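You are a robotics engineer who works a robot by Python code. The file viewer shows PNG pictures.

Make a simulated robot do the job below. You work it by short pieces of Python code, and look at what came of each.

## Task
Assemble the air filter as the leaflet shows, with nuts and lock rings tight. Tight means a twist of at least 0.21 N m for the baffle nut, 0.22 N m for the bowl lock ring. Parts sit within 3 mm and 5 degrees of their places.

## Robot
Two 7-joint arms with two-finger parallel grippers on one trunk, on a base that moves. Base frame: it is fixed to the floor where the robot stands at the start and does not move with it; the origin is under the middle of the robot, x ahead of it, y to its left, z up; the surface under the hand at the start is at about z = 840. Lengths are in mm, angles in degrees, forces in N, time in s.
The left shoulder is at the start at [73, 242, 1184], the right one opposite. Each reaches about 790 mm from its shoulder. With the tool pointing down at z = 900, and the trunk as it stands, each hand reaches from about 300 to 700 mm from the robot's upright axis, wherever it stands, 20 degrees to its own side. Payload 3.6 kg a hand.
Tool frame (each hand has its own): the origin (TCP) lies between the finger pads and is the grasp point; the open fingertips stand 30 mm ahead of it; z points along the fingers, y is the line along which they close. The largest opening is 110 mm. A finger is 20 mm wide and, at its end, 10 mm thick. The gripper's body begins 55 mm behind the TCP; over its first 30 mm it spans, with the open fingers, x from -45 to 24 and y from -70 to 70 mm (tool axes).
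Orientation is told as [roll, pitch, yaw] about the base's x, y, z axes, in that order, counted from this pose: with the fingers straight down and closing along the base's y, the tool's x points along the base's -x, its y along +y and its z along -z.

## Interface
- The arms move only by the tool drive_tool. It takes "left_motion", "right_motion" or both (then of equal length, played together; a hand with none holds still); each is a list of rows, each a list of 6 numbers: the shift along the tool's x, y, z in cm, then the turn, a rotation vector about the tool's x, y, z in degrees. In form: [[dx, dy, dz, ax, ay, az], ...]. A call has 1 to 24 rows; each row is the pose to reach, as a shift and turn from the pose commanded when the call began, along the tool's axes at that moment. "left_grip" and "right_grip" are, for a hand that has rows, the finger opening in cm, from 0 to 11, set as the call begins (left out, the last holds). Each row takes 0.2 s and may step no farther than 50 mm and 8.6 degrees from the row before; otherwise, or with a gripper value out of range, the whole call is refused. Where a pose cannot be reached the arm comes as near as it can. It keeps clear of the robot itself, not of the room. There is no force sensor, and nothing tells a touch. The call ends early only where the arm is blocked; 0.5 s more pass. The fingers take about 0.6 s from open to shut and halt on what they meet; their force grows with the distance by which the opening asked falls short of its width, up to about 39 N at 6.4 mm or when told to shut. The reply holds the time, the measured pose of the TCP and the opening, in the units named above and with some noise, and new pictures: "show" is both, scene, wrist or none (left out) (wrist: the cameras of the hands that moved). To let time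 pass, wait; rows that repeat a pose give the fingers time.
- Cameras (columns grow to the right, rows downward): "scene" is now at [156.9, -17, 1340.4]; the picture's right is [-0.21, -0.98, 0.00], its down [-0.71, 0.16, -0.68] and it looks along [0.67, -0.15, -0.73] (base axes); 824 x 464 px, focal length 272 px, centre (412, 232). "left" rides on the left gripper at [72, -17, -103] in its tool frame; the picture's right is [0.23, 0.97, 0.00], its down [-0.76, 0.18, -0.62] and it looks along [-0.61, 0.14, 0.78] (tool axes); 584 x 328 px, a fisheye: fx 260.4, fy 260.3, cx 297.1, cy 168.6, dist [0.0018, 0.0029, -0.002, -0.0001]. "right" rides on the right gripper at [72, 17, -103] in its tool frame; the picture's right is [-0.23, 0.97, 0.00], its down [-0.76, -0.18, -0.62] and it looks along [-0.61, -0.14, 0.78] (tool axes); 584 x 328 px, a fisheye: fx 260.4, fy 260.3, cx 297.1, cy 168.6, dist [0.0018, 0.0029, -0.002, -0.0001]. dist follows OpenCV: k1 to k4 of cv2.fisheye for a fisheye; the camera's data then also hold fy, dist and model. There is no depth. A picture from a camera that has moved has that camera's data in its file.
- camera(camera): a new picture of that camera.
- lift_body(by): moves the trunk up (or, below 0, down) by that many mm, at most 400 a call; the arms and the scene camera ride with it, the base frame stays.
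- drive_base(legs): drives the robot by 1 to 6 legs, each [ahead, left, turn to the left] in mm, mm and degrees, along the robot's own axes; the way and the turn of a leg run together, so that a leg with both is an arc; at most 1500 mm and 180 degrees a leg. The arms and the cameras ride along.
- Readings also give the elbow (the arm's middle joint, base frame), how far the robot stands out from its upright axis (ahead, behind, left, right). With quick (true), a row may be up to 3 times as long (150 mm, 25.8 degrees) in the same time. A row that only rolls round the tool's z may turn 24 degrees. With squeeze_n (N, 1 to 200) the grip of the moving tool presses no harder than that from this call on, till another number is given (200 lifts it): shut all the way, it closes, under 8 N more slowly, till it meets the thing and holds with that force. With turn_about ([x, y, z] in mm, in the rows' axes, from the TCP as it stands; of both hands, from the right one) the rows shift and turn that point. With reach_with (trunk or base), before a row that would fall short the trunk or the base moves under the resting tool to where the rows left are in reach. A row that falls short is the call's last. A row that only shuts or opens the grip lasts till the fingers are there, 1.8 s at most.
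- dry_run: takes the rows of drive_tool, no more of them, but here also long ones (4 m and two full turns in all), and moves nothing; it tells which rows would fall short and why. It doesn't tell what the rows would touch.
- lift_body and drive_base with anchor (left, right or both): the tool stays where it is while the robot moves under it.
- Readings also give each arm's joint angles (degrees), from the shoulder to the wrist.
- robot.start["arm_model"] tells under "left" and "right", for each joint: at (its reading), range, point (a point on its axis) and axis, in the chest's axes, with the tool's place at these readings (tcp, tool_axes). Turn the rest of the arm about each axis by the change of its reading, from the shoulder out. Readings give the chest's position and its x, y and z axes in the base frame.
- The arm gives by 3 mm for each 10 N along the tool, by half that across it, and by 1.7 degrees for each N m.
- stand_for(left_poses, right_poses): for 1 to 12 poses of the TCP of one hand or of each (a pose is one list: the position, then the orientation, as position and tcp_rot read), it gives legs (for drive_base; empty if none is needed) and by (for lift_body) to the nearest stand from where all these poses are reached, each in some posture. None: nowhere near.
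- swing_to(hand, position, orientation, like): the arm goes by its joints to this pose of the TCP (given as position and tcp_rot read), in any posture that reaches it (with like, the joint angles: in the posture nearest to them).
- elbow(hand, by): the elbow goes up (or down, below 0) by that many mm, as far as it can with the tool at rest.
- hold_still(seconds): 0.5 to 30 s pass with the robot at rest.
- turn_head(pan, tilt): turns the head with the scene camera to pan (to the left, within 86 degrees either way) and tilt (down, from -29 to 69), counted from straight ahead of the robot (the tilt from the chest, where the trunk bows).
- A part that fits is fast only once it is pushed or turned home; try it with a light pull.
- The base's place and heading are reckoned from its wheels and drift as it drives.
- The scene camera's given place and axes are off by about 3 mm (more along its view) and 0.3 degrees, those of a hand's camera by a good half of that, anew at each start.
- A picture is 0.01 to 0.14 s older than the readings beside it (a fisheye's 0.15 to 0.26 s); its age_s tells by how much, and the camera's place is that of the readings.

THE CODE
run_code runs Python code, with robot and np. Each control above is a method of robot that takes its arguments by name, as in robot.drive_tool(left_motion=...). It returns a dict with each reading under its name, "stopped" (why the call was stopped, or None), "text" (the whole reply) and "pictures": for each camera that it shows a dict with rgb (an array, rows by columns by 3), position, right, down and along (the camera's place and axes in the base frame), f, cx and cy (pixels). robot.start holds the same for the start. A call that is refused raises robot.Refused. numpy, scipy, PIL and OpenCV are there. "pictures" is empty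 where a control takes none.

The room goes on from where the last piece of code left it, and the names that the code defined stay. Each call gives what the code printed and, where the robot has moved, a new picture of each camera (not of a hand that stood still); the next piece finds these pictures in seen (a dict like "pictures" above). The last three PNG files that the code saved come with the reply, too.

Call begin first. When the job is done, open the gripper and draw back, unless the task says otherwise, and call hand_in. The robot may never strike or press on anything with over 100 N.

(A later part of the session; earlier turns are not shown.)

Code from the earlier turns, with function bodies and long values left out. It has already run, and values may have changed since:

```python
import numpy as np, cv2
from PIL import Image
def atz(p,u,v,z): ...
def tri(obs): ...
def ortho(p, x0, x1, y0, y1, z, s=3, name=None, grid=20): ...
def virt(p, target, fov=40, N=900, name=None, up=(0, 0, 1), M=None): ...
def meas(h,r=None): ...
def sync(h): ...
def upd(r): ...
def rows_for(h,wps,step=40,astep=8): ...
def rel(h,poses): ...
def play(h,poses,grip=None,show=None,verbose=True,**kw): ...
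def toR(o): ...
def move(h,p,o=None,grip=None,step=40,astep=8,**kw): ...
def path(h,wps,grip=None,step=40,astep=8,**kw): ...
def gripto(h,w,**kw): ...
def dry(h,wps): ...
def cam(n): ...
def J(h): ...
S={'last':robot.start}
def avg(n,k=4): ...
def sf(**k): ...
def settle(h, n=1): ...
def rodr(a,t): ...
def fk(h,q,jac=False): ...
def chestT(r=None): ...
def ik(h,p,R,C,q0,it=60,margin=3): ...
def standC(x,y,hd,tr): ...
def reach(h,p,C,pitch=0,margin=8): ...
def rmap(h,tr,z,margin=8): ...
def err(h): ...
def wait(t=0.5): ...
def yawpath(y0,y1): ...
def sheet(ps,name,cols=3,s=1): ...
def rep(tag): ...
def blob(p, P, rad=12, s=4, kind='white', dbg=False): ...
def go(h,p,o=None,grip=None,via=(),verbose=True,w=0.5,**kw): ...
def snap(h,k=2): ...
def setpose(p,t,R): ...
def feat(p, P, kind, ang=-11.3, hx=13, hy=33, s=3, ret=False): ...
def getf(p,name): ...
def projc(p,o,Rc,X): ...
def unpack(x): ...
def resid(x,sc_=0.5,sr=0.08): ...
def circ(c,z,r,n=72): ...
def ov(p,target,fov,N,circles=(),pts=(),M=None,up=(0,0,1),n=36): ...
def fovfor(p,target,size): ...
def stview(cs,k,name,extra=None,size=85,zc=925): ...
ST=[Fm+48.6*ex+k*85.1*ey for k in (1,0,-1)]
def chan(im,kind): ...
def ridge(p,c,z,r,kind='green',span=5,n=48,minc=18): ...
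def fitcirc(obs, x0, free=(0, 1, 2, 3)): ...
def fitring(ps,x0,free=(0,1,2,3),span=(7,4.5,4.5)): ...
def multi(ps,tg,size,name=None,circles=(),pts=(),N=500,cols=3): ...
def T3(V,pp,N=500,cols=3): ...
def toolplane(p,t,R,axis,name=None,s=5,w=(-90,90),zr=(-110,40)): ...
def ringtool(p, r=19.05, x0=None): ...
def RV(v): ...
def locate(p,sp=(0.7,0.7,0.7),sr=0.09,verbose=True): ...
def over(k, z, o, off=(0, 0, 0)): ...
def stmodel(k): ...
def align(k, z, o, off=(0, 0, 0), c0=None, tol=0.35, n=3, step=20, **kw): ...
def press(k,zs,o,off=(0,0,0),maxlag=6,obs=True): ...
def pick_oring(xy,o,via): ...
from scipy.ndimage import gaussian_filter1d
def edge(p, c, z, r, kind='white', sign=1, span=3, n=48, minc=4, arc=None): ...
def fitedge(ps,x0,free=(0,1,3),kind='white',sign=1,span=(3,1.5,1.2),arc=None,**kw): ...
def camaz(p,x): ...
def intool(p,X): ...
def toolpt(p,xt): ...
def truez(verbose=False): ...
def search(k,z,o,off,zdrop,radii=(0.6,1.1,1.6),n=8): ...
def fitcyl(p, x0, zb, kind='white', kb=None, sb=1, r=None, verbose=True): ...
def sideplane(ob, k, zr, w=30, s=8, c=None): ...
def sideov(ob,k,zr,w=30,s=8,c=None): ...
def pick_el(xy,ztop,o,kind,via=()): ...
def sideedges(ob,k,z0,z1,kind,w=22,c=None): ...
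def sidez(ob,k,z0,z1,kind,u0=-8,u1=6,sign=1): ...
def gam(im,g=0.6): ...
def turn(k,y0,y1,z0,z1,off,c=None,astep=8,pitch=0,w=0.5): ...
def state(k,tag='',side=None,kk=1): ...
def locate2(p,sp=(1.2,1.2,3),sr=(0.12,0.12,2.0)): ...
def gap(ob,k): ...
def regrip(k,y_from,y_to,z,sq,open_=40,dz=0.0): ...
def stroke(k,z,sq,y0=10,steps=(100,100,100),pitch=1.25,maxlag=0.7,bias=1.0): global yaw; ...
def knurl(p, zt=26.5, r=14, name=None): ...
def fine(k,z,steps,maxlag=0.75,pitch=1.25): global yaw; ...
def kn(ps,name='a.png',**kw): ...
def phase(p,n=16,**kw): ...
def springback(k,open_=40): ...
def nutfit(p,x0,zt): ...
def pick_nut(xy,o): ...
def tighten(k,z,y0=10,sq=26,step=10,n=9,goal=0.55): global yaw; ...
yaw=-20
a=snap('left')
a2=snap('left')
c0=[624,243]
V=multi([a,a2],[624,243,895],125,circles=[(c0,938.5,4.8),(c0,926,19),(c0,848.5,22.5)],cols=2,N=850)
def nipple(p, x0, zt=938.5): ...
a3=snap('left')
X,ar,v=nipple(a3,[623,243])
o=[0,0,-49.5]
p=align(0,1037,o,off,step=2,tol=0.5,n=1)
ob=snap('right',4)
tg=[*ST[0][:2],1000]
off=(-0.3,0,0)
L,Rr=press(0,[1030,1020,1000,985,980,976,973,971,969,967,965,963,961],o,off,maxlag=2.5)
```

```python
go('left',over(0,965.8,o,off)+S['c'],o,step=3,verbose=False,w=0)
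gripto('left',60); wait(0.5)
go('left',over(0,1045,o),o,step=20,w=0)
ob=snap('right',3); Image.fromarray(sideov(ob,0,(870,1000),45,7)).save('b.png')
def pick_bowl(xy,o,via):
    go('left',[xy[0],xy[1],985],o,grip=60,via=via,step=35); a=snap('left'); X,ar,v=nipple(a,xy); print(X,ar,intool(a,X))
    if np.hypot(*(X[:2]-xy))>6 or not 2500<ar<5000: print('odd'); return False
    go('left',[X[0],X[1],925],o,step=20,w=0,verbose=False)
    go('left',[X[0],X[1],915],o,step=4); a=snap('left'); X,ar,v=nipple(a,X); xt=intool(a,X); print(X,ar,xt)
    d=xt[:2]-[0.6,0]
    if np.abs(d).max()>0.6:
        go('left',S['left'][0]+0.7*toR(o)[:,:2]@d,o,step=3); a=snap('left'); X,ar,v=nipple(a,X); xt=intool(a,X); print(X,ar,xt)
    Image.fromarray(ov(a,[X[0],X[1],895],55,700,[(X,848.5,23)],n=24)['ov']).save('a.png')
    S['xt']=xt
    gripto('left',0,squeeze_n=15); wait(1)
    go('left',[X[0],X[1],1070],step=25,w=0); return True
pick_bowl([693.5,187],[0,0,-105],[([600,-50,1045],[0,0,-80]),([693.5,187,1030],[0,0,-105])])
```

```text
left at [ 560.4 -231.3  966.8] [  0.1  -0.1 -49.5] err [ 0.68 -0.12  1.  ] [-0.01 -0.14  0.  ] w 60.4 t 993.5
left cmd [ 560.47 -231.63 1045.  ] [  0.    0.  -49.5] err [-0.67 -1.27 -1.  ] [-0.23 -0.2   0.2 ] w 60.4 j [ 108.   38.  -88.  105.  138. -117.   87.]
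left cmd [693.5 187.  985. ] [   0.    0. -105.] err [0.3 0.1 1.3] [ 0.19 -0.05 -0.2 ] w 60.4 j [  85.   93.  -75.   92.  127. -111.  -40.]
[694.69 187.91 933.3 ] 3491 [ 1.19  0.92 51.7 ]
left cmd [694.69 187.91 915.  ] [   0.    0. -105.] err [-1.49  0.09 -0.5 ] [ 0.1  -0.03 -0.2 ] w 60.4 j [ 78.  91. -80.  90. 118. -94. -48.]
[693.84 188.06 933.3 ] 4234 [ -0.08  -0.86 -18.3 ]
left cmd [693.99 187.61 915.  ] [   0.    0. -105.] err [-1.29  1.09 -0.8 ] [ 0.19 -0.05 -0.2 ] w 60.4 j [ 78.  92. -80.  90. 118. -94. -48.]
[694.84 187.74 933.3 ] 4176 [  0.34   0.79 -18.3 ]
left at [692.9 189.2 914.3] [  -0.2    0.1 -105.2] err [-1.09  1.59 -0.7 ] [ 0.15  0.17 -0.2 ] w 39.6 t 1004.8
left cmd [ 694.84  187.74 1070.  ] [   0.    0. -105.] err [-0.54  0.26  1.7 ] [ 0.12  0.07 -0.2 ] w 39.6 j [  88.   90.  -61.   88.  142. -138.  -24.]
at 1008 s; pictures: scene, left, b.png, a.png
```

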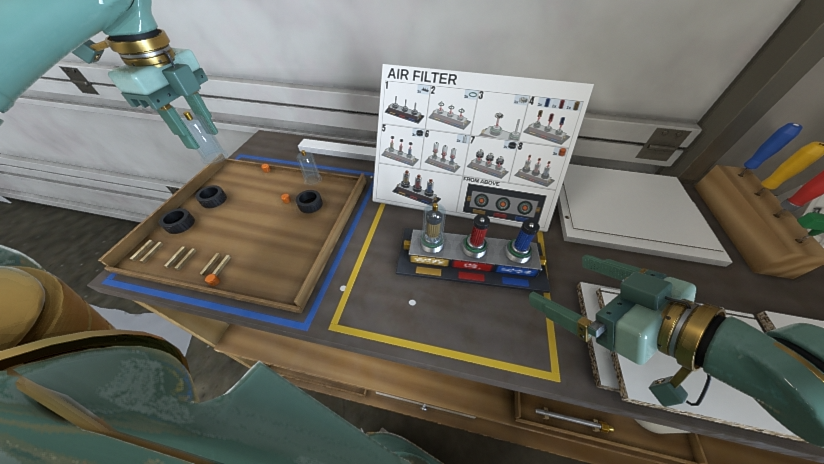

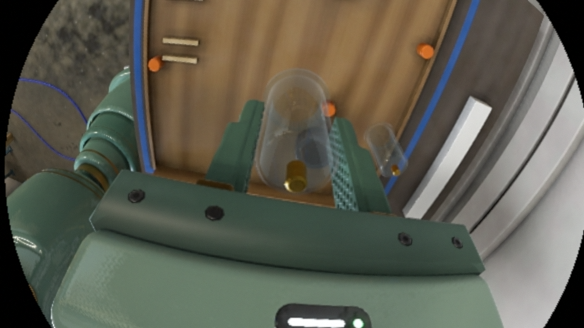

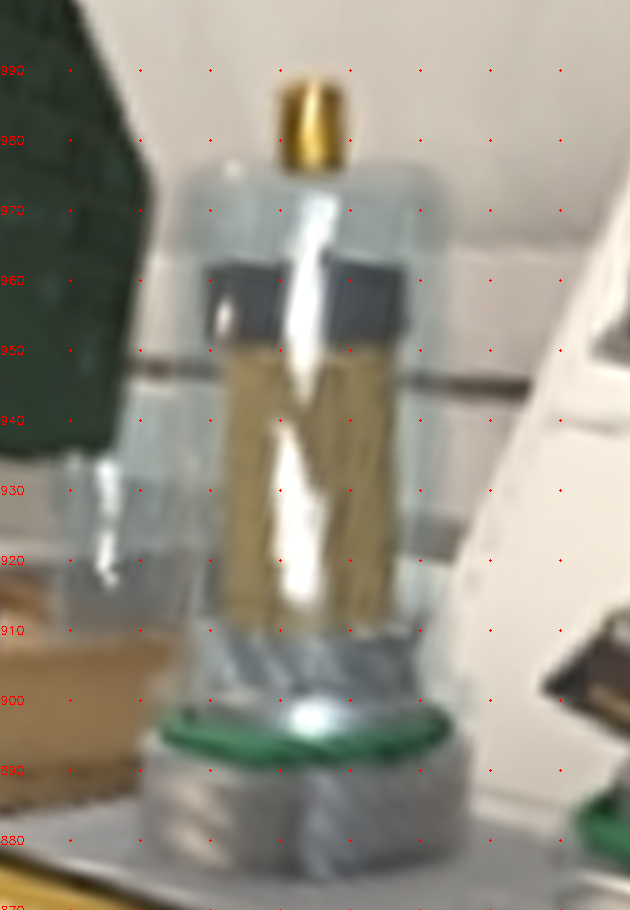

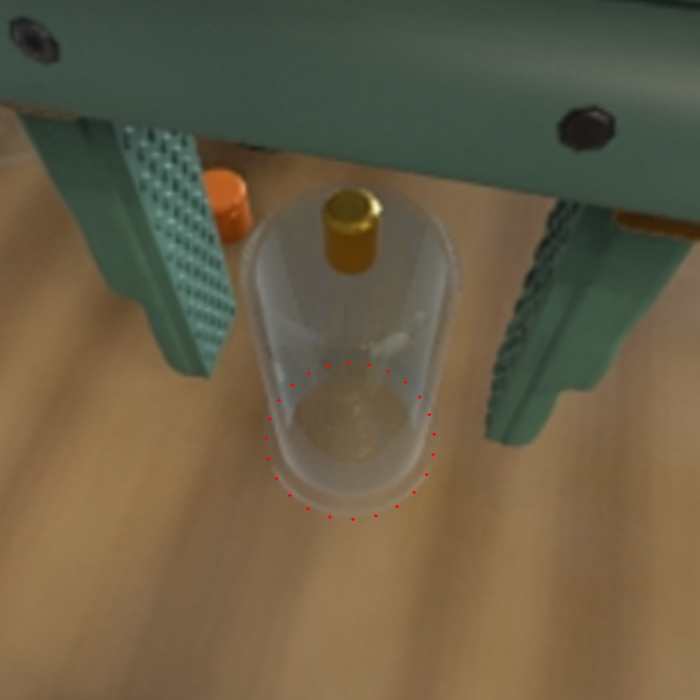

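```python
o=[0,0,-59.5]; off=(-0.5,0,0)
go('left',over(1,1065,o,off),o,via=[([560,-80,1072],[0,0,-70]),([490,-220,1072],o),([490,-300,1070],o)],w=0)
go('left',over(1,1042,o,off),o,step=5,w=0,verbose=False)
p=align(1,1037,o,off,step=2,tol=0.5,n=1); ob=snap('right',4)
tg=[*ST[1][:2],1000]
sheet([gam(ov(p,tg,50,800,[(ST[1],963,13.9),(ST[1],970,23)],n=24)['ov'],0.8),sideov(ob,1,(930,1030),50,8)],'a.png',2)
```

```text
left cmd [ 544.26 -314.79 1065.  ] [  0.    0.  -59.5] err [-3.16  1.09 -0.9 ] [ 0.   0.  -0.1] w 39.6 j [ 103.   22.  -79.   91.  140. -129.   86.]
 align z 1037 e [ 0.25 -0.63 -0.23] rot [-0.02 -0.02 -0.01]
 align z 1037 e [-0.25  0.07 -0.53] rot [-0.   -0.01 -0.02]
at 1015 s; pictures: scene, left, a.png
```

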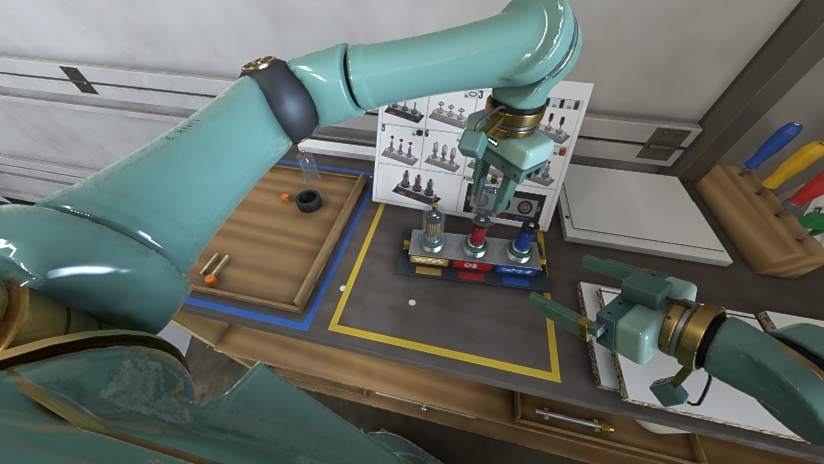

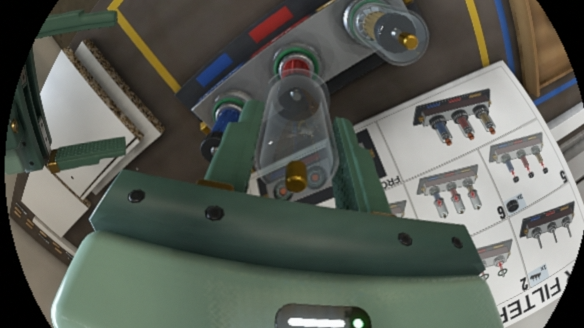

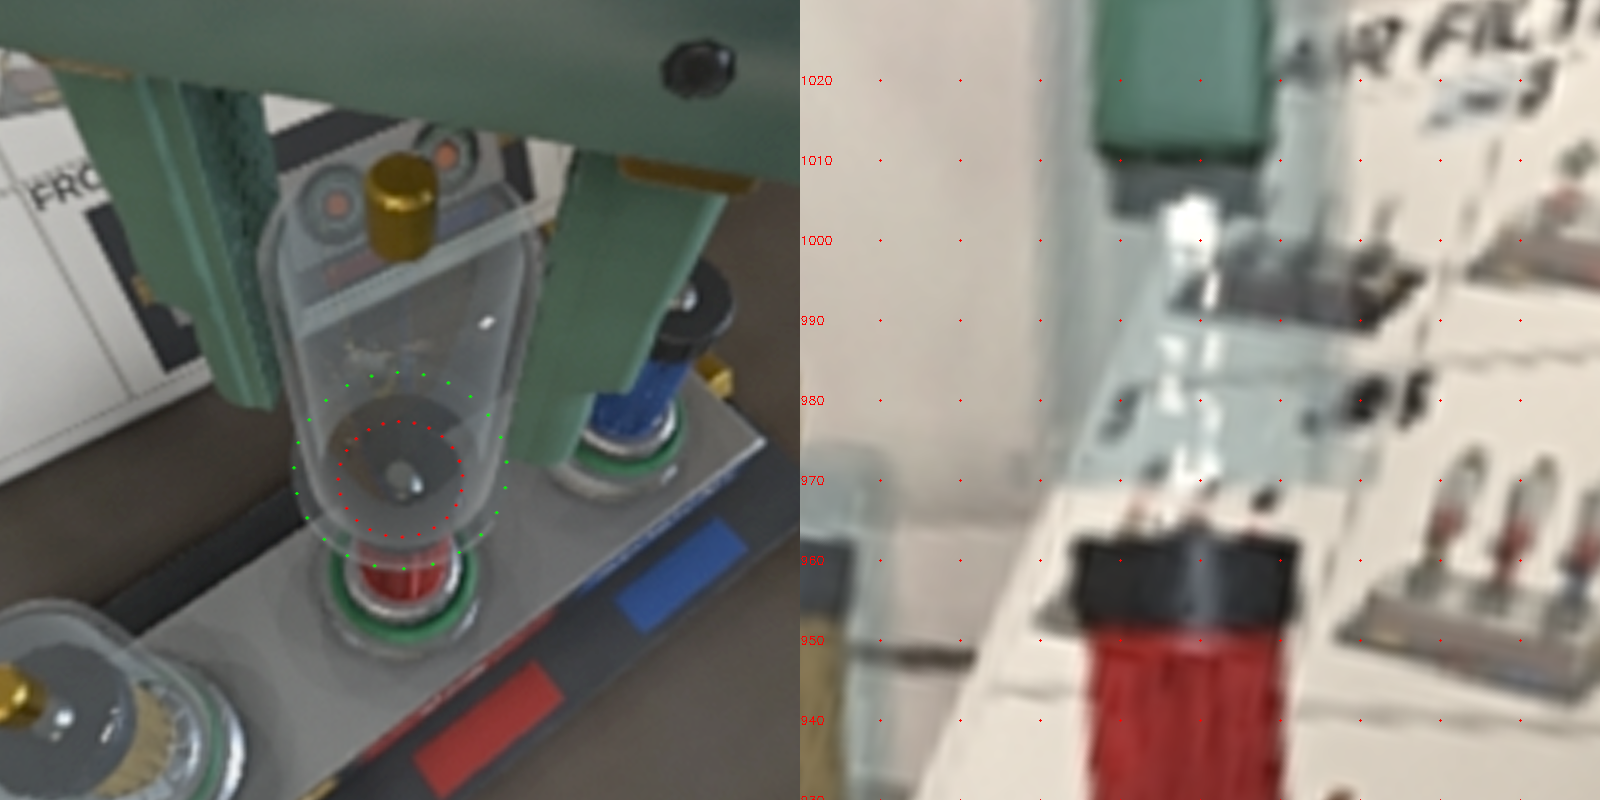

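```python
off=(-0.6,0,0)
L,Rr=press(1,[1030,1020,1000,985,976,973,971,969,967,965,963,961],o,off,maxlag=2.5)
zt=L[-1]['pose'][0][2]
if zt<967.5:
    go('left',over(1,zt-0.3,o,off)+S['c'],o,step=3,verbose=False,w=0)
    gripto('left',60); wait(0.5)
    go('left',over(1,1050,o),o,step=20,w=0)
    ob=snap('right',3); Image.fromarray(sideov(ob,1,(870,1000),45,7)).save('b.png')
    go('left',[700,50,1050],[0,0,-105],via=[([580,-100,1055],[0,0,-80])],w=0)
    dry('left',[([812,62,1000],[0,0,-105]),([812,62,915],[0,0,-105])])
    dry('left',[([812,62,1070],[0,0,-105])])
```

```text
z 1030 true z 1029.6 read z 1029.5 e [-0.59  0.7  -0.42] rot [ 0.01  0.02 -0.03] w 39.6
 z 1020 true z 1018.5 read z 1019.6 e [-0.12  0.47 -1.46] rot [ 0.   -0.01 -0.05] w 39.6
 z 1000 true z 999.0 read z 999.8 e [-0.91 -0.09 -1.  ] rot [-0.01  0.02 -0.04] w 39.6
 z 985 true z 984.9 read z 985.4 e [-0.51  0.21 -0.15] rot [-0.01  0.01 -0.04] w 39.6
 z 976 true z 975.0 read z 977.1 e [ 0.22 -0.01 -1.01] rot [-0.01 -0.02 -0.04] w 39.6
 z 973 true z 972.6 read z 972.9 e [ 0.09  0.22 -0.45] rot [-0.   -0.01 -0.05] w 39.6
 z 971 true z 969.9 read z 970.5 e [ 0.   -0.4  -1.07] rot [-0.02 -0.01 -0.03] w 39.6
 z 969 true z 968.9 read z 970.1 e [-0.06 -0.43 -0.08] rot [-0.02 -0.01 -0.04] w 39.6
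 z 967 true z 966.2 read z 967.4 e [-0.1  -0.05 -0.85] rot [-0.01 -0.01 -0.04] w 39.6
 z 965 true z 965.0 read z 966.3 e [-0.41 -0.04  0.03] rot [-0.01  0.   -0.04] w 39.6
 z 963 true z 965.0 read z 966.2 e [-0.23  0.13  1.97] rot [-0.01  0.   -0.03] w 39.6
 z 961 true z 964.6 read z 966.1 e [-0.1   0.06  3.63] rot [-0.01 -0.   -0.02] w 39.6
left at [ 544.8 -314.   964.5] [ -0.1   0.  -59.6] err [0.79 0.2  0.17] [-0.05  0.09 -0.1 ] w 59.3 t 1032.9
left cmd [ 544.52 -315.22 1050.  ] [  0.    0.  -59.5] err [-0.12  1.42 -0.1 ] [-0.19  0.12 -0.1 ] w 59.3 j [ 100.   22.  -77.   91.  138. -129.   86.]
left cmd [ 700.   50. 1050.] [   0.    0. -105.] err [-0.6  0.   0.3] [ 0.03  0.1  -0.3 ] w 59.3 j [  78.   73.  -49.   95.  142. -144.    1.]
every row is in reach
every row is in reach
at 1038 s; pictures: scene, left, b.png
```

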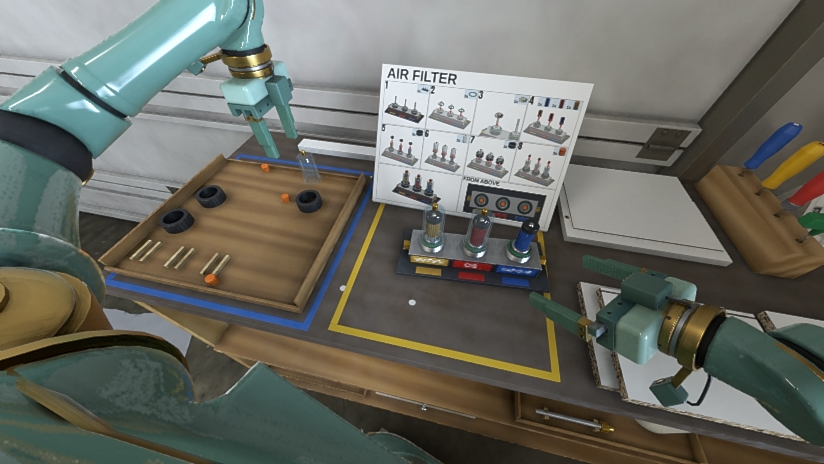

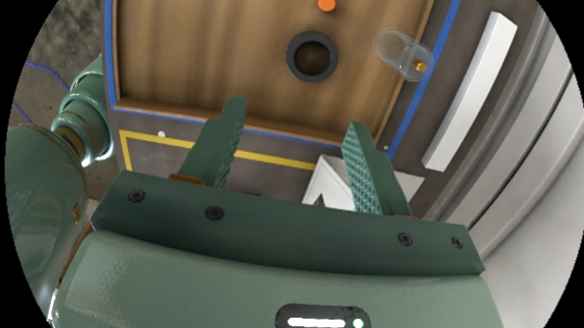

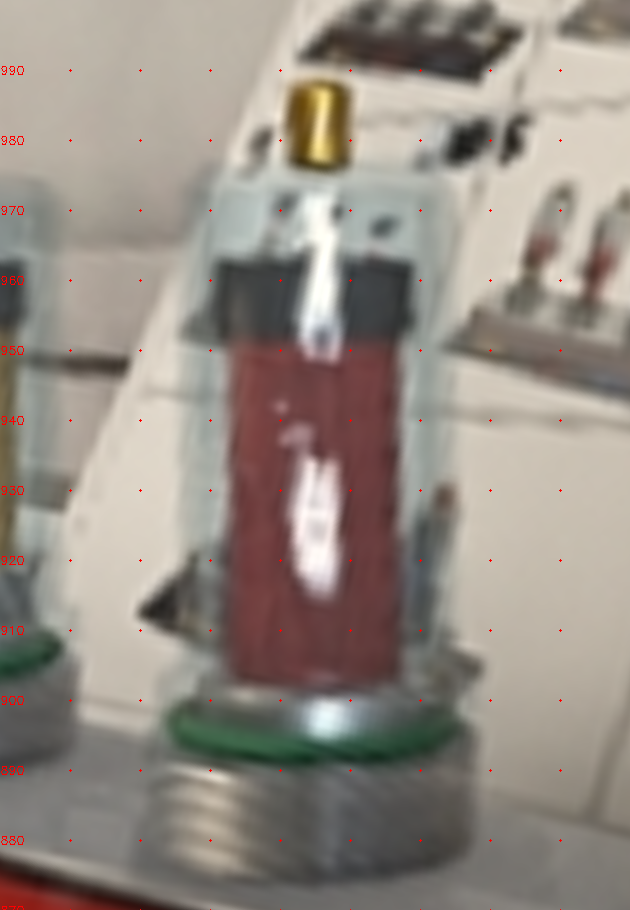

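```python
if pick_bowl([812,62],[0,0,-105],[([812,62,1030],[0,0,-105])]):
    o=[0,0,-74]; off=(S['xt'][0]-0.95,0,0)
    go('left',over(2,1070,o,off),o,via=[([650,20,1072],[0,0,-95]),([560,-100,1072],o),([490,-220,1072],o),([490,-340,1075],o)],w=0)
    go('left',over(2,1042,o,off),o,step=5,w=0,verbose=False)
    p=align(2,1037,o,off,step=2,tol=0.5,n=1); ob=snap('right',4)
    tg=[*ST[2][:2],1000]
    sheet([gam(ov(p,tg,50,800,[(ST[2],963,13.9),(ST[2],970,23)],n=24)['ov'],0.8),sideov(ob,2,(930,1030),50,8)],'b.png',2)
```

```text
left cmd [812.  62. 985.] [   0.    0. -105.] err [-0.1 -2.2  0.9] [ 0.03  0.1  -0.3 ] w 59.3 j [  76.   53.  -41.   57.  112. -136.  -31.]
[813.56  65.03 933.3 ] 3457 [ 3.33  0.72 51.7 ]
left cmd [813.56  65.03 915.  ] [   0.    0. -105.] err [ 0.14 -0.63 -0.1 ] [ 0.03  0.1  -0.3 ] w 59.3 j [  68.   52.  -38.   54.  101. -122.  -42.]
[813.08  63.44 933.3 ] 4030 [ -1.67  -0.05 -18.3 ]
left cmd [813.11  63.51 915.  ] [   0.    0. -105.] err [ 0.69  0.39 -0.1 ] [ 0.   0.  -0.2] w 59.3 j [  68.   52.  -38.   54.  102. -122.  -41.]
[813.23  63.3  933.3 ] 4031 [ -0.17   0.17 -18.3 ]
left at [814.   63.9 915. ] [  -0.1    0.  -105.2] err [0.89 0.39 0.  ] [ 0.03  0.1  -0.2 ] w 39.4 t 1045.0
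left cmd [ 813.23   63.3  1070.  ] [   0.    0. -105.] err [-2.23 -1.8  -1.1 ] [ 0.1  -0.03 -0.2 ] w 39.4 j [  93.   53.  -51.   52.  126. -150.  -21.]
left cmd [ 528.25 -397.73 1070.  ] [  0.   0. -74.] err [0.55 0.53 1.6 ] [-0.26 -0.18 -0.1 ] w 39.4 j [ 105.    6.  -80.   71.  137. -127.   67.]
 align z 1037 e [-0.08 -0.57  0.11] rot [-0.03  0.01  0.01]
 align z 1037 e [ 0.39 -0.06  0.08] rot [-0.03 -0.02  0.01]
at 1057 s; pictures: scene, left, a.png, b.png
```

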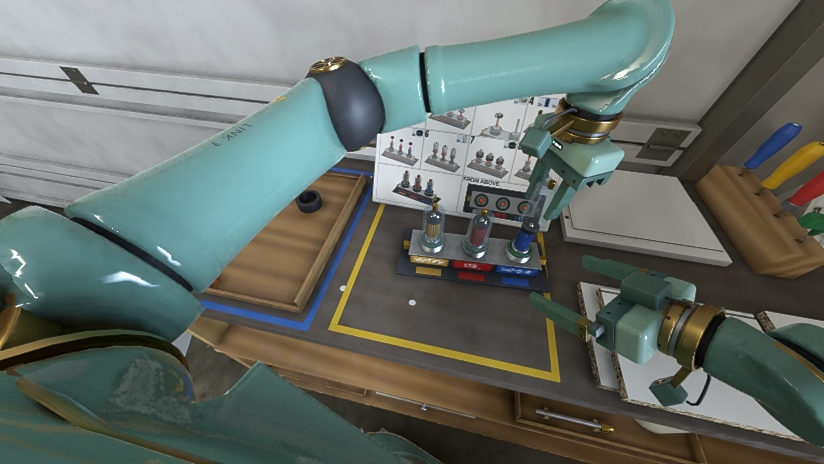

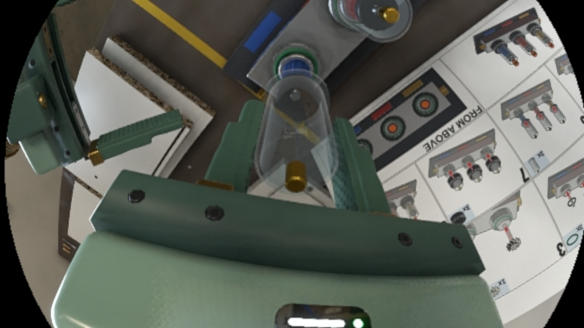

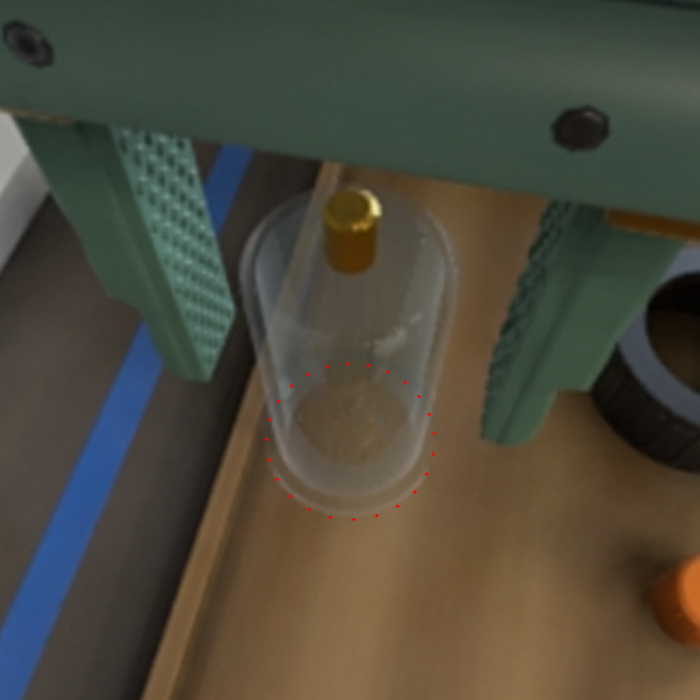

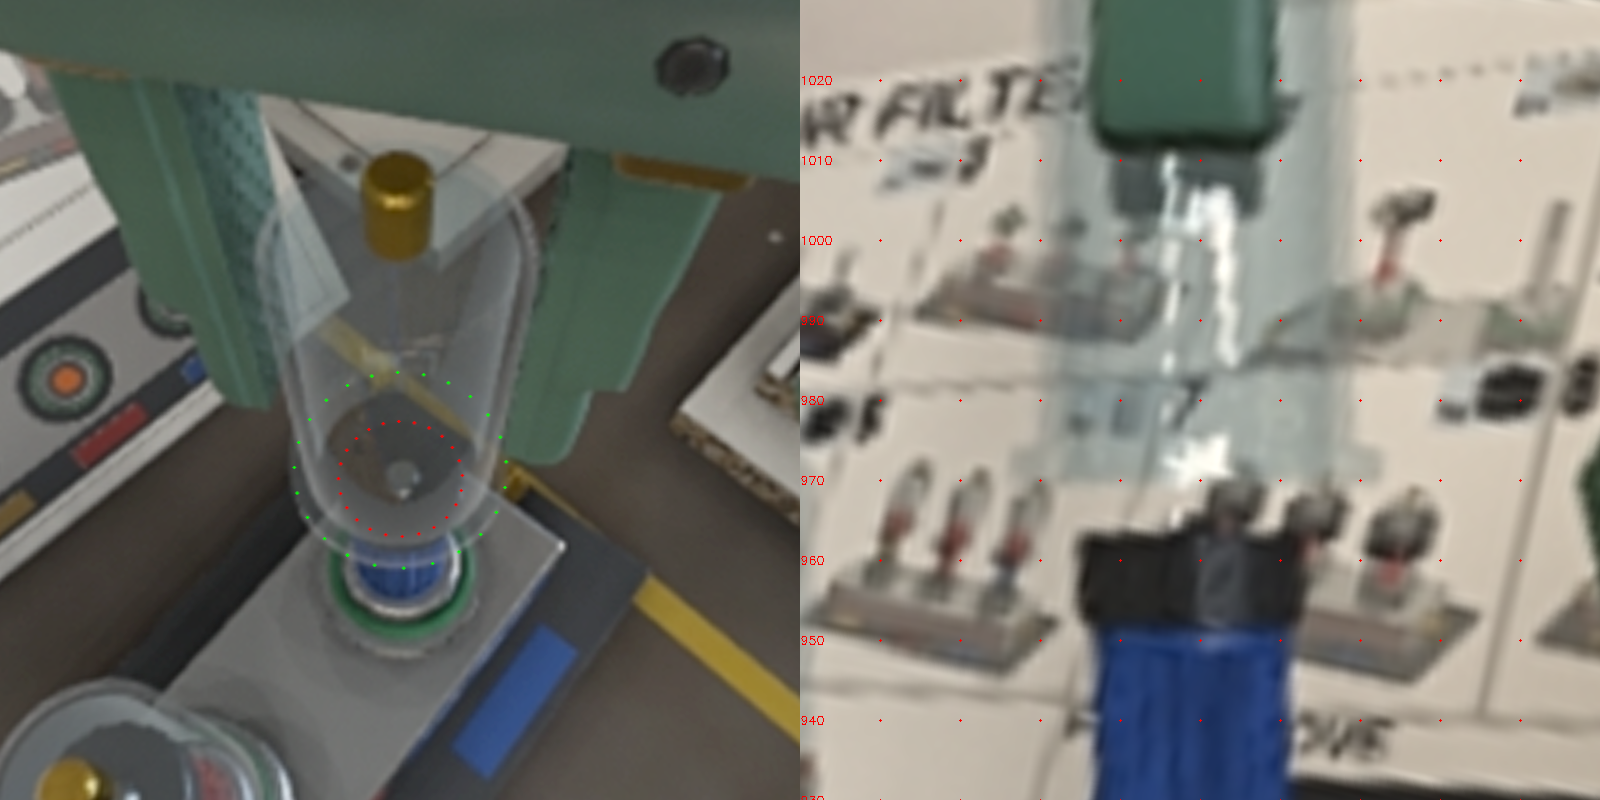

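```python
S['c'][:2]-=[0.3,0]
L,Rr=press(2,[1030,1020,1000,985,976,973,971,969,967,965,963,961],o,off,maxlag=2.5)
zt=L[-1]['tcp'][2]
if zt<968:
    go('left',over(2,965.3,o,off)+S['c'],o,step=3,verbose=False,w=0)
    gripto('left',60); wait(0.5)
    go('left',over(2,1050,o),o,step=20,w=0)
    go('left',[690,50,1000],[0,0,-105],via=[([580,-100,1055],[0,0,-80]),([650,0,1040],[0,0,-100])],grip=80)
    ob=snap('right',3); virt(ob,[545,-330,930],48,1300,'b.png',M=800)
    go('left',[660,50,930],[0,-35,-15],via=[([660,50,1000],[0,0,-15])])
    a=snap('left'); c0=[716.7,50]
    multi([a],[716.7,50,860],100,'a.png',circles=[(c0,872,29),(c0,872,20.2),(c0,848.5,29)],cols=1,N=800)
```

```text
z 1030 true z 1030.4 read z 1030.0 e [-0.06  0.27  0.44] rot [-0.01 -0.01  0.  ] w 39.4
 z 1020 true z 1021.1 read z 1020.8 e [-0.17  0.11  1.07] rot [-0.01 -0.    0.  ] w 39.4
 z 1000 true z 1000.5 read z 1000.1 e [0.34 0.2  0.45] rot [-0.01 -0.02  0.  ] w 39.4
 z 985 true z 985.2 read z 985.4 e [0.01 0.35 0.19] rot [-0.   -0.01  0.  ] w 39.4
 z 976 true z 976.4 read z 975.3 e [-0.24  0.35  0.4 ] rot [-0.  0.  0.] w 39.4
 z 973 true z 974.5 read z 973.3 e [-0.74  0.19  1.46] rot [-0.01  0.02  0.  ] w 39.4
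 z 971 true z 971.7 read z 971.0 e [-0.69  0.36  0.73] rot [-0.    0.01  0.  ] w 39.4
 z 969 true z 970.6 read z 969.6 e [-0.4   0.09  1.57] rot [-0.01  0.01  0.  ] w 39.4
 z 967 true z 967.9 read z 967.9 e [-0.52  0.3   0.85] rot [-0.    0.01  0.  ] w 39.4
 z 965 true z 967.0 read z 966.5 e [-0.3  -0.02  1.99] rot [-0.01  0.    0.01] w 39.4
 z 963 true z 966.0 read z 966.4 e [-0.36 -0.27  3.05] rot [-0.02  0.01  0.01] w 39.4
left at [ 529.2 -397.3  966. ] [  0.1   0.  -73.8] err [ 1.19 -0.02  0.7 ] [ 0.03 -0.1   0.2 ] w 59.3 t 1072.3
left cmd [ 528.56 -398.81 1050.  ] [  0.   0. -74.] err [-0.36  1.11 -0.4 ] [ 0.03 -0.1   0.2 ] w 59.3 j [ 102.    6.  -79.   72.  134. -127.   67.]
left cmd [ 690.   50. 1000.] [   0.    0. -105.] err [-0.5  1.4 -1.5] [0.  0.  0.2] w 79.4 j [  79.   78.  -61.   99.  130. -123.  -12.]
left cmd [660.  50. 930.] [  0. -35. -15.] err [-1.8 -1.4 -0.4] [ 0.16 -0.04 -0.09] w 79.4 j [ 69.  97. -78. 129.  65. -63.  82.]
at 1084 s; pictures: scene, left, b.png, a.png
```

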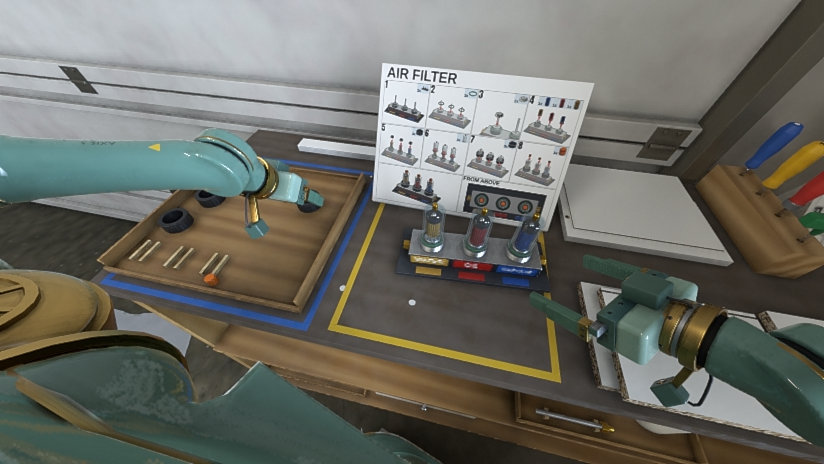

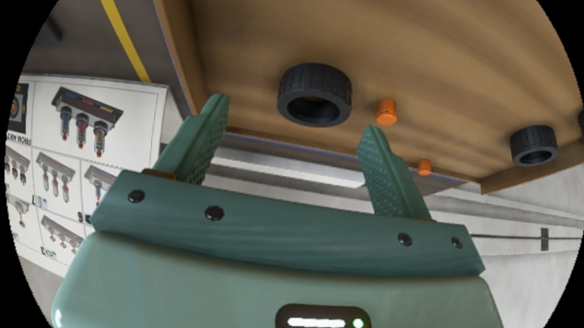

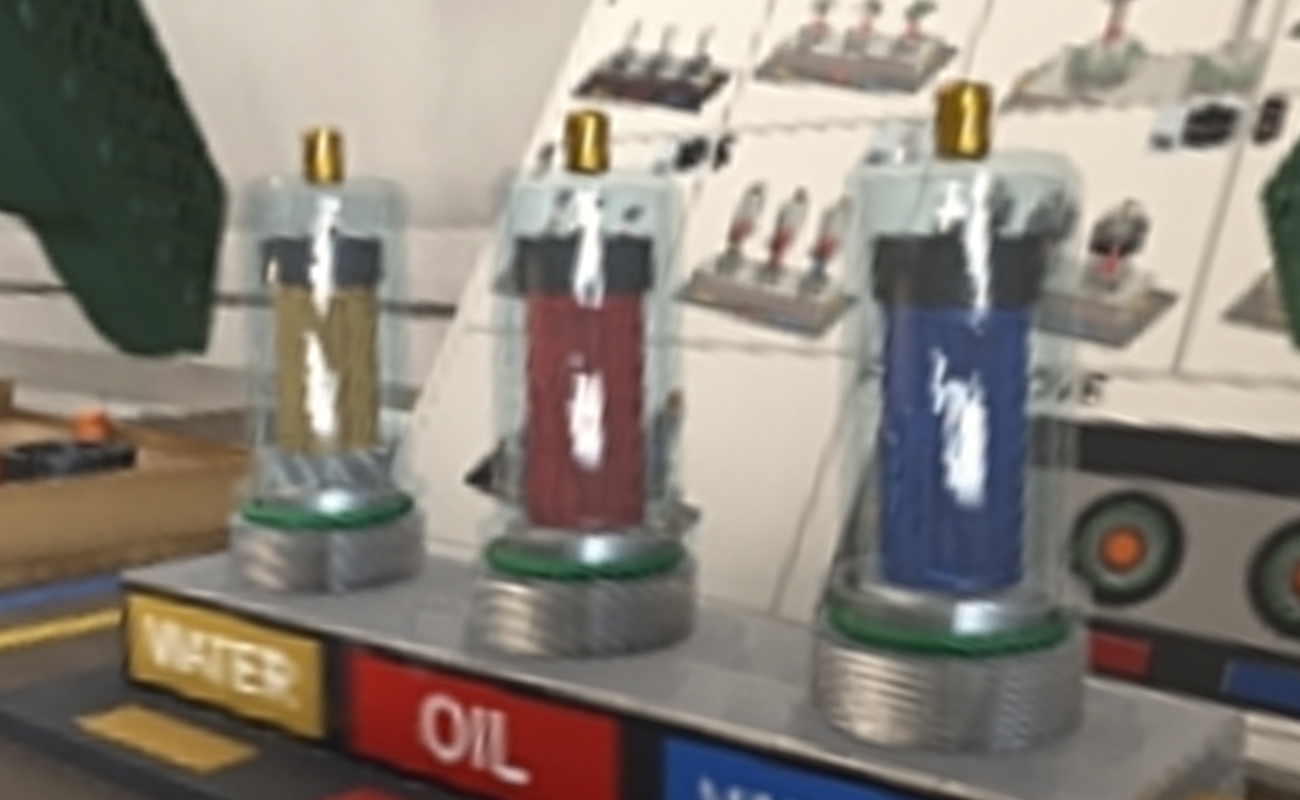

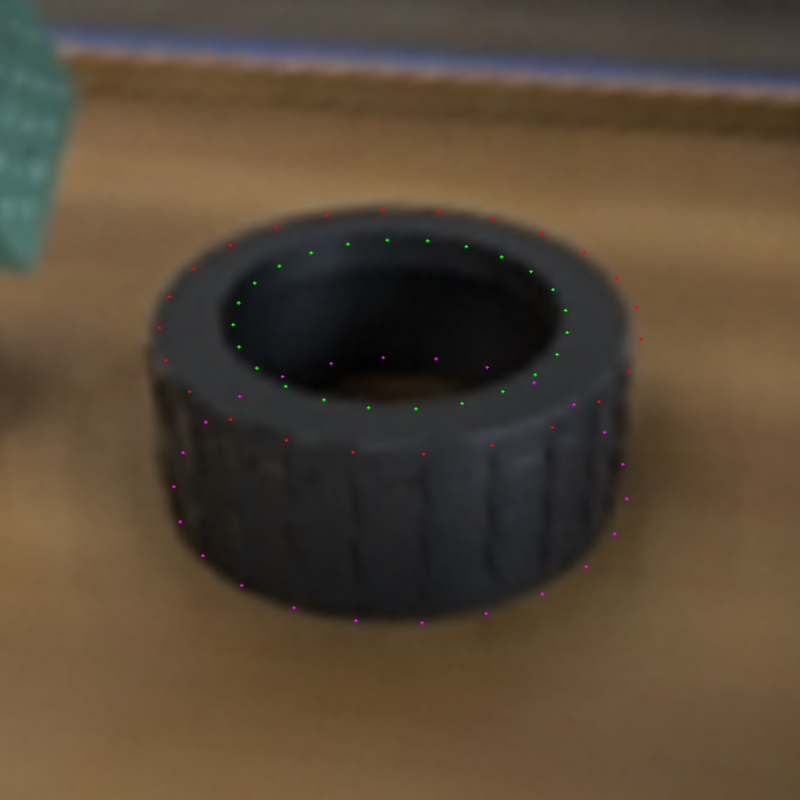

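```python
o=[0,0,-11]
go('left',over(0,1040,o),o,via=[([660,50,1010],[0,0,-15]),([600,-80,1040],o)],grip=72,w=0)
go('left',over(0,950,o),o,step=20,w=0,verbose=False)
S['c']=np.zeros(3); Rr=[]
for z in (942,938,936,935,934,933,932,931):
    go('left',over(0,z,o),o,step=3,verbose=False); p=truez(); q=snap('right',3); Rr.append(q)
    im,u,zz,rt=sideplane(q,0,(890,930),60,8); f=chan(im,'green')[:,(u>18)&(u<32)].mean(1); zt=zz[np.argmin(gaussian_filter1d(f,4,order=1))]
    print(z,'vis %.1f'%p['pose'][0][2],'read',p['tcp'][2],'tip in side view %.1f'%zt)
    if p['tcp'][2]-z>3.2: break
sheet([sideov(q,0,(880,1010),65,5) for q in (Rr[0],Rr[-1])],'a.png',2)
go('left',over(0,1040,o),o,step=20,w=0,verbose=False)
```

```text
left cmd [ 560.47 -231.63 1040.  ] [  0.   0. -11.] err [-0.47 -1.47  2.2 ] [ 0.1  -0.02 -0.3 ] w 71.8 j [  98.   37.  -76.  105.  138. -129.  133.]
942 vis 942.3 read 941.3 tip in side view 907.0
938 vis 938.7 read 937.9 tip in side view 903.4
936 vis 936.9 read 936.7 tip in side view 901.4
935 vis 935.6 read 935.6 tip in side view 900.2
934 vis 934.9 read 934.4 tip in side view 899.6
933 vis 934.1 read 932.4 tip in side view 898.5
932 vis 932.2 read 934.1 tip in side view 898.4
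931 vis 931.5 read 934.1 tip in side view 898.4
at 1099 s; pictures: scene, left, a.png
```

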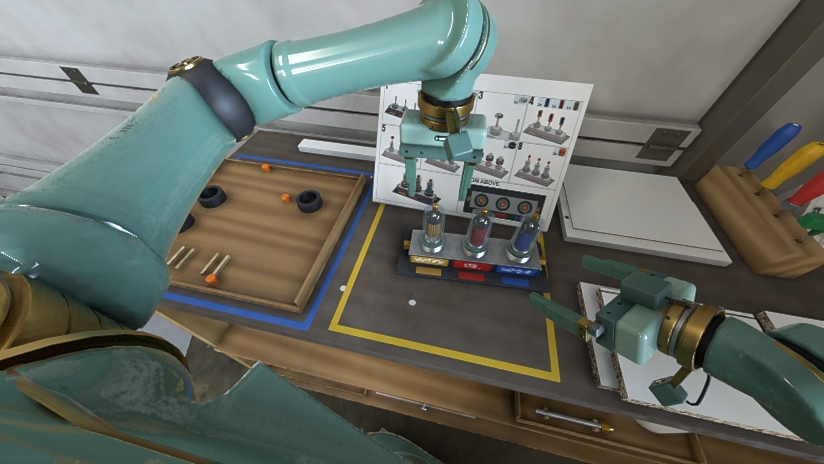

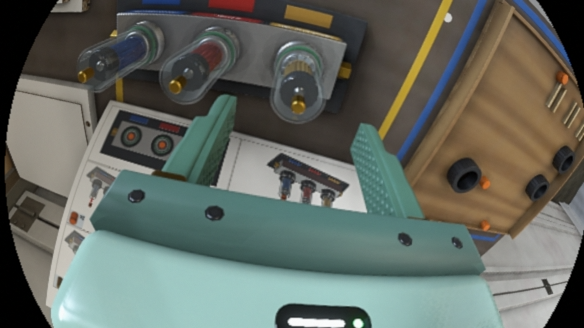

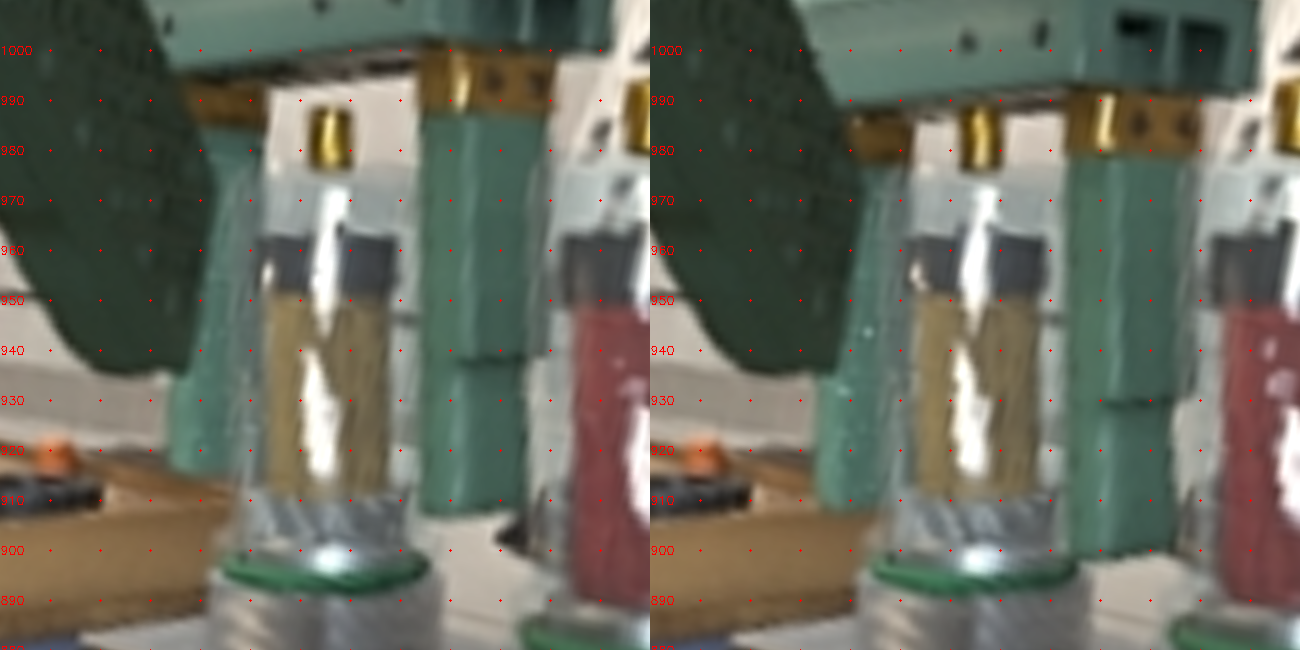

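```python
def ringfit(p,x0,zt=872.5):
    xi,e1,n1=fitedge([p],[x0[0],x0[1],zt,28.5],free=(0,1,3),kind='dark',sign=1,span=(4,2,1.5),arc=(180,95),minc=2)
    xh,e2,n2=fitedge([p],[xi[0],xi[1],zt,20.2],free=(0,1,3),kind='white',sign=-1,span=(2.5,1.5,1.2),minc=1,arc=(180,100))
    xf,e3,n3=fitedge([p],[xi[0],xi[1],zt,20.2],free=(0,1,3),kind='dark',sign=1,span=(1.5,1.2,1.2),minc=1)
    print('outer',xi,e1,n1,'hole',xh,e2,n2,'| ',xf,e3,n3,'tool',intool(p,xi),intool(p,xh)); return xi
o=[0,0,-105]
go('left',[716.7,51,930],o,grip=76,via=[([620,-60,1040],[0,0,-70]),([716.7,51,1000],o)],step=35)
a=snap('left'); x=ringfit(a,[716.7,51])
go('left',[x[0],x[1],903],o,step=15,w=0,verbose=False)
go('left',[x[0],x[1],893.5],o,step=4); a2=snap('left'); x=ringfit(a2,x)
V=multi([a,a2],[x[0],x[1],862],100,circles=[(x,872.5,29),(x,872.5,20.2),(x,848.5,29)],cols=2,N=800)
sheet([gam(v['ov'],0.7) for v in V],'a.png',2)
```

```text
left cmd [716.7  51.  930. ] [   0.    0. -105.] err [-2.9 -0.7  0.2] [-0.17  0.15 -0.1 ] w 75.8 j [  50.   68.  -34.   92.  117. -124.  -17.]
outer [719.81  51.05 872.5   28.36] 0.09 48 hole [719.39  50.45 872.5   20.16] 0.13 48 |  [719.41  50.86 872.5   20.45] 0.09 48 tool [ 0.86  2.99 57.5 ] [ 0.17  2.74 57.5 ]
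left cmd [719.81  51.05 893.5 ] [   0.    0. -105.] err [ 0.69 -1.15  1.5 ] [-0.17  0.15 -0.1 ] w 75.8 j [  46.   65.  -33.   88.  110. -118.  -23.]
outer [717.38  50.43 872.5   28.47] 0.09 48 hole [716.88  49.87 872.5   20.38] 0.08 48 |  [716.94  50.16 872.5   20.58] 0.05 48 tool [-1.23 -2.19 21.  ] [-1.91 -2.53 21.  ]
at 1105 s; pictures: scene, left, a.png
```

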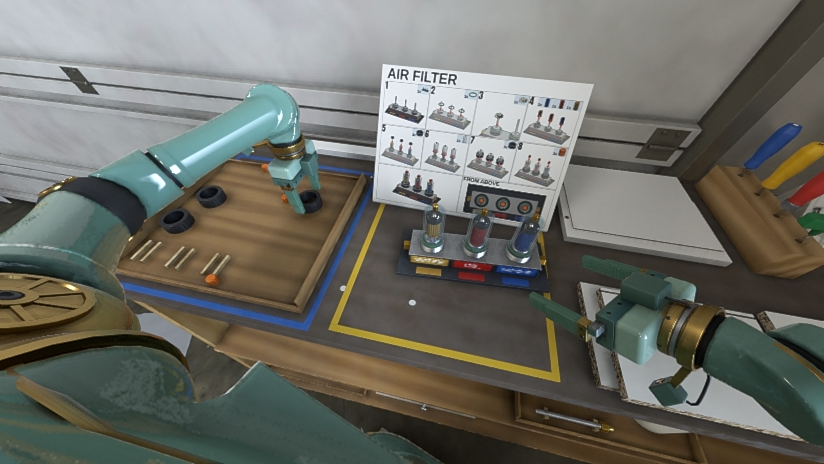

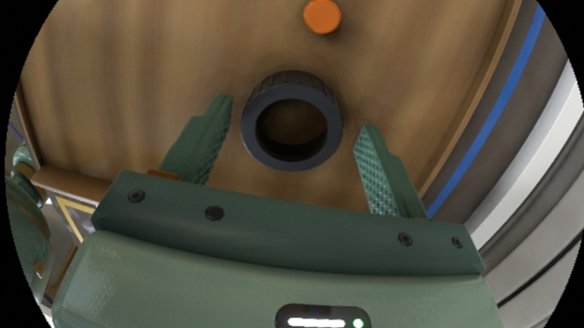

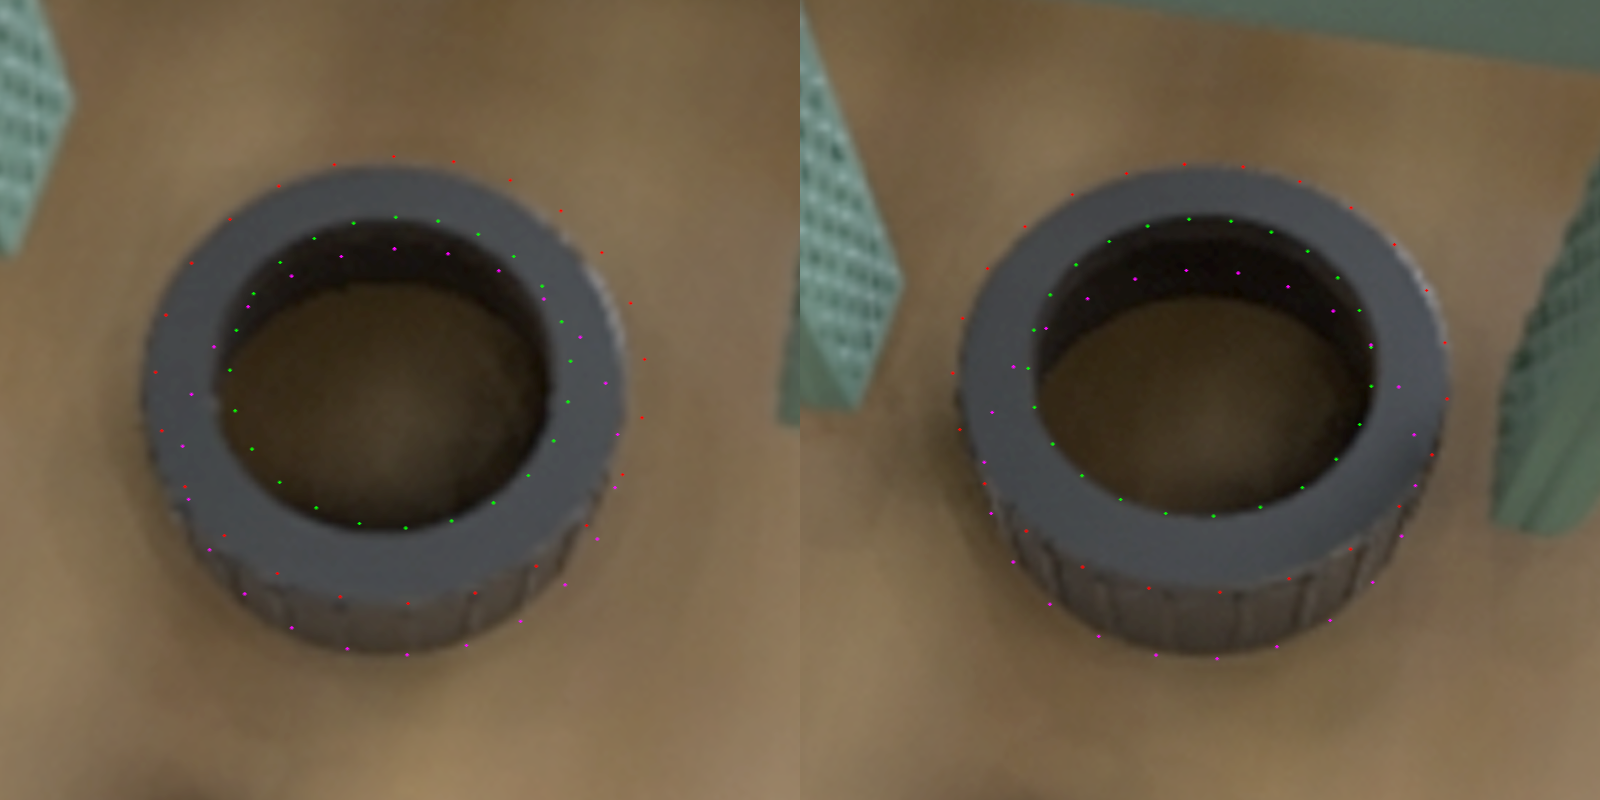

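```python
def ringfit(p,x0,zt=872.5):
    xi,e1,n1=fitedge([p],[x0[0],x0[1],zt,28.5],free=(0,1),kind='dark',sign=1,span=(4,2,1.5),arc=(180,95),minc=2)
    xf,e3,n3=fitedge([p],[xi[0],xi[1],zt,20.4],free=(0,1,3),kind='dark',sign=1,span=(1.5,1.2,1.2),minc=1)
    print('bore',xf,e3,n3,'tool',intool(p,xf)); return xf
def centre_ring(x,o,n=3):
    for i in range(n):
        a=snap('left'); x=ringfit(a,x); xt=intool(a,x)
        if np.abs(xt[:2]).max()<0.6 or i==n-1: break
        go('left',S['left'][0]+0.65*toR(o)[:,:2]@xt[:2],o,step=3,verbose=False)
    return x,xt
x,xt=centre_ring(x,o)
gripto('left',0,squeeze_n=25); wait(1)
go('left',S['left'][0]+[0,0,150],step=25)
print(S['last']['left_elbow'],S['last']['trunk travel left (down, up)'])
r=upd(robot.elbow(hand='left',by=80)); print(r['left_elbow'],r['left_joint angles'],meas('left')[0]-S['left'][0],r['stopped'])
a=snap('left'); xf=ringfit(a,toolpt(a,xt),toolpt(a,xt)[2])
Image.fromarray(gam(ov(a,toolpt(a,[0,0,30]),45,700,[(xf,xf[2],xf[3])],n=24)['ov'],0.7)).save('a.png')
```

```text
bore [716.94  50.14 872.5   20.59] 0.05 48 tool [-1.63 -2.54 21.  ]
bore [716.29  49.65 872.5   20.61] 0.05 48 tool [-1.21 -1.39 21.  ]
bore [715.87  50.55 872.5   20.51] 0.05 48 tool [ 0.34 -1.13 21.  ]
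left at [718.3  48.7 893.5] [  -0.2   -0.2 -105.1] err [ 1.43 -1.23  0.  ] [-0.14  0.25 -0.1 ] w 56.8 t 1108.4
left cmd [ 716.87   49.93 1043.5 ] [   0.    0. -105.] err [ 2.03  1.07 -0.5 ] [-0.07  0.12 -0.1 ] w 56.7 j [  75.   70.  -45.   90.  139. -146.   -1.]
[510.3, 222.9, 1132.1] [-282.0, 481.0]
[496.3, 236.5, 1206.3] [123.9, 73.4, -108.7, 89.5, 135.9, -116.6, -20.4] [1.73 2.27 0.8 ] None
bore [ 716.57   48.59 1022.5    19.84] 0.19 41 tool [-1.37  0.06 21.  ]
at 1113 s; pictures: scene, left, a.png
```

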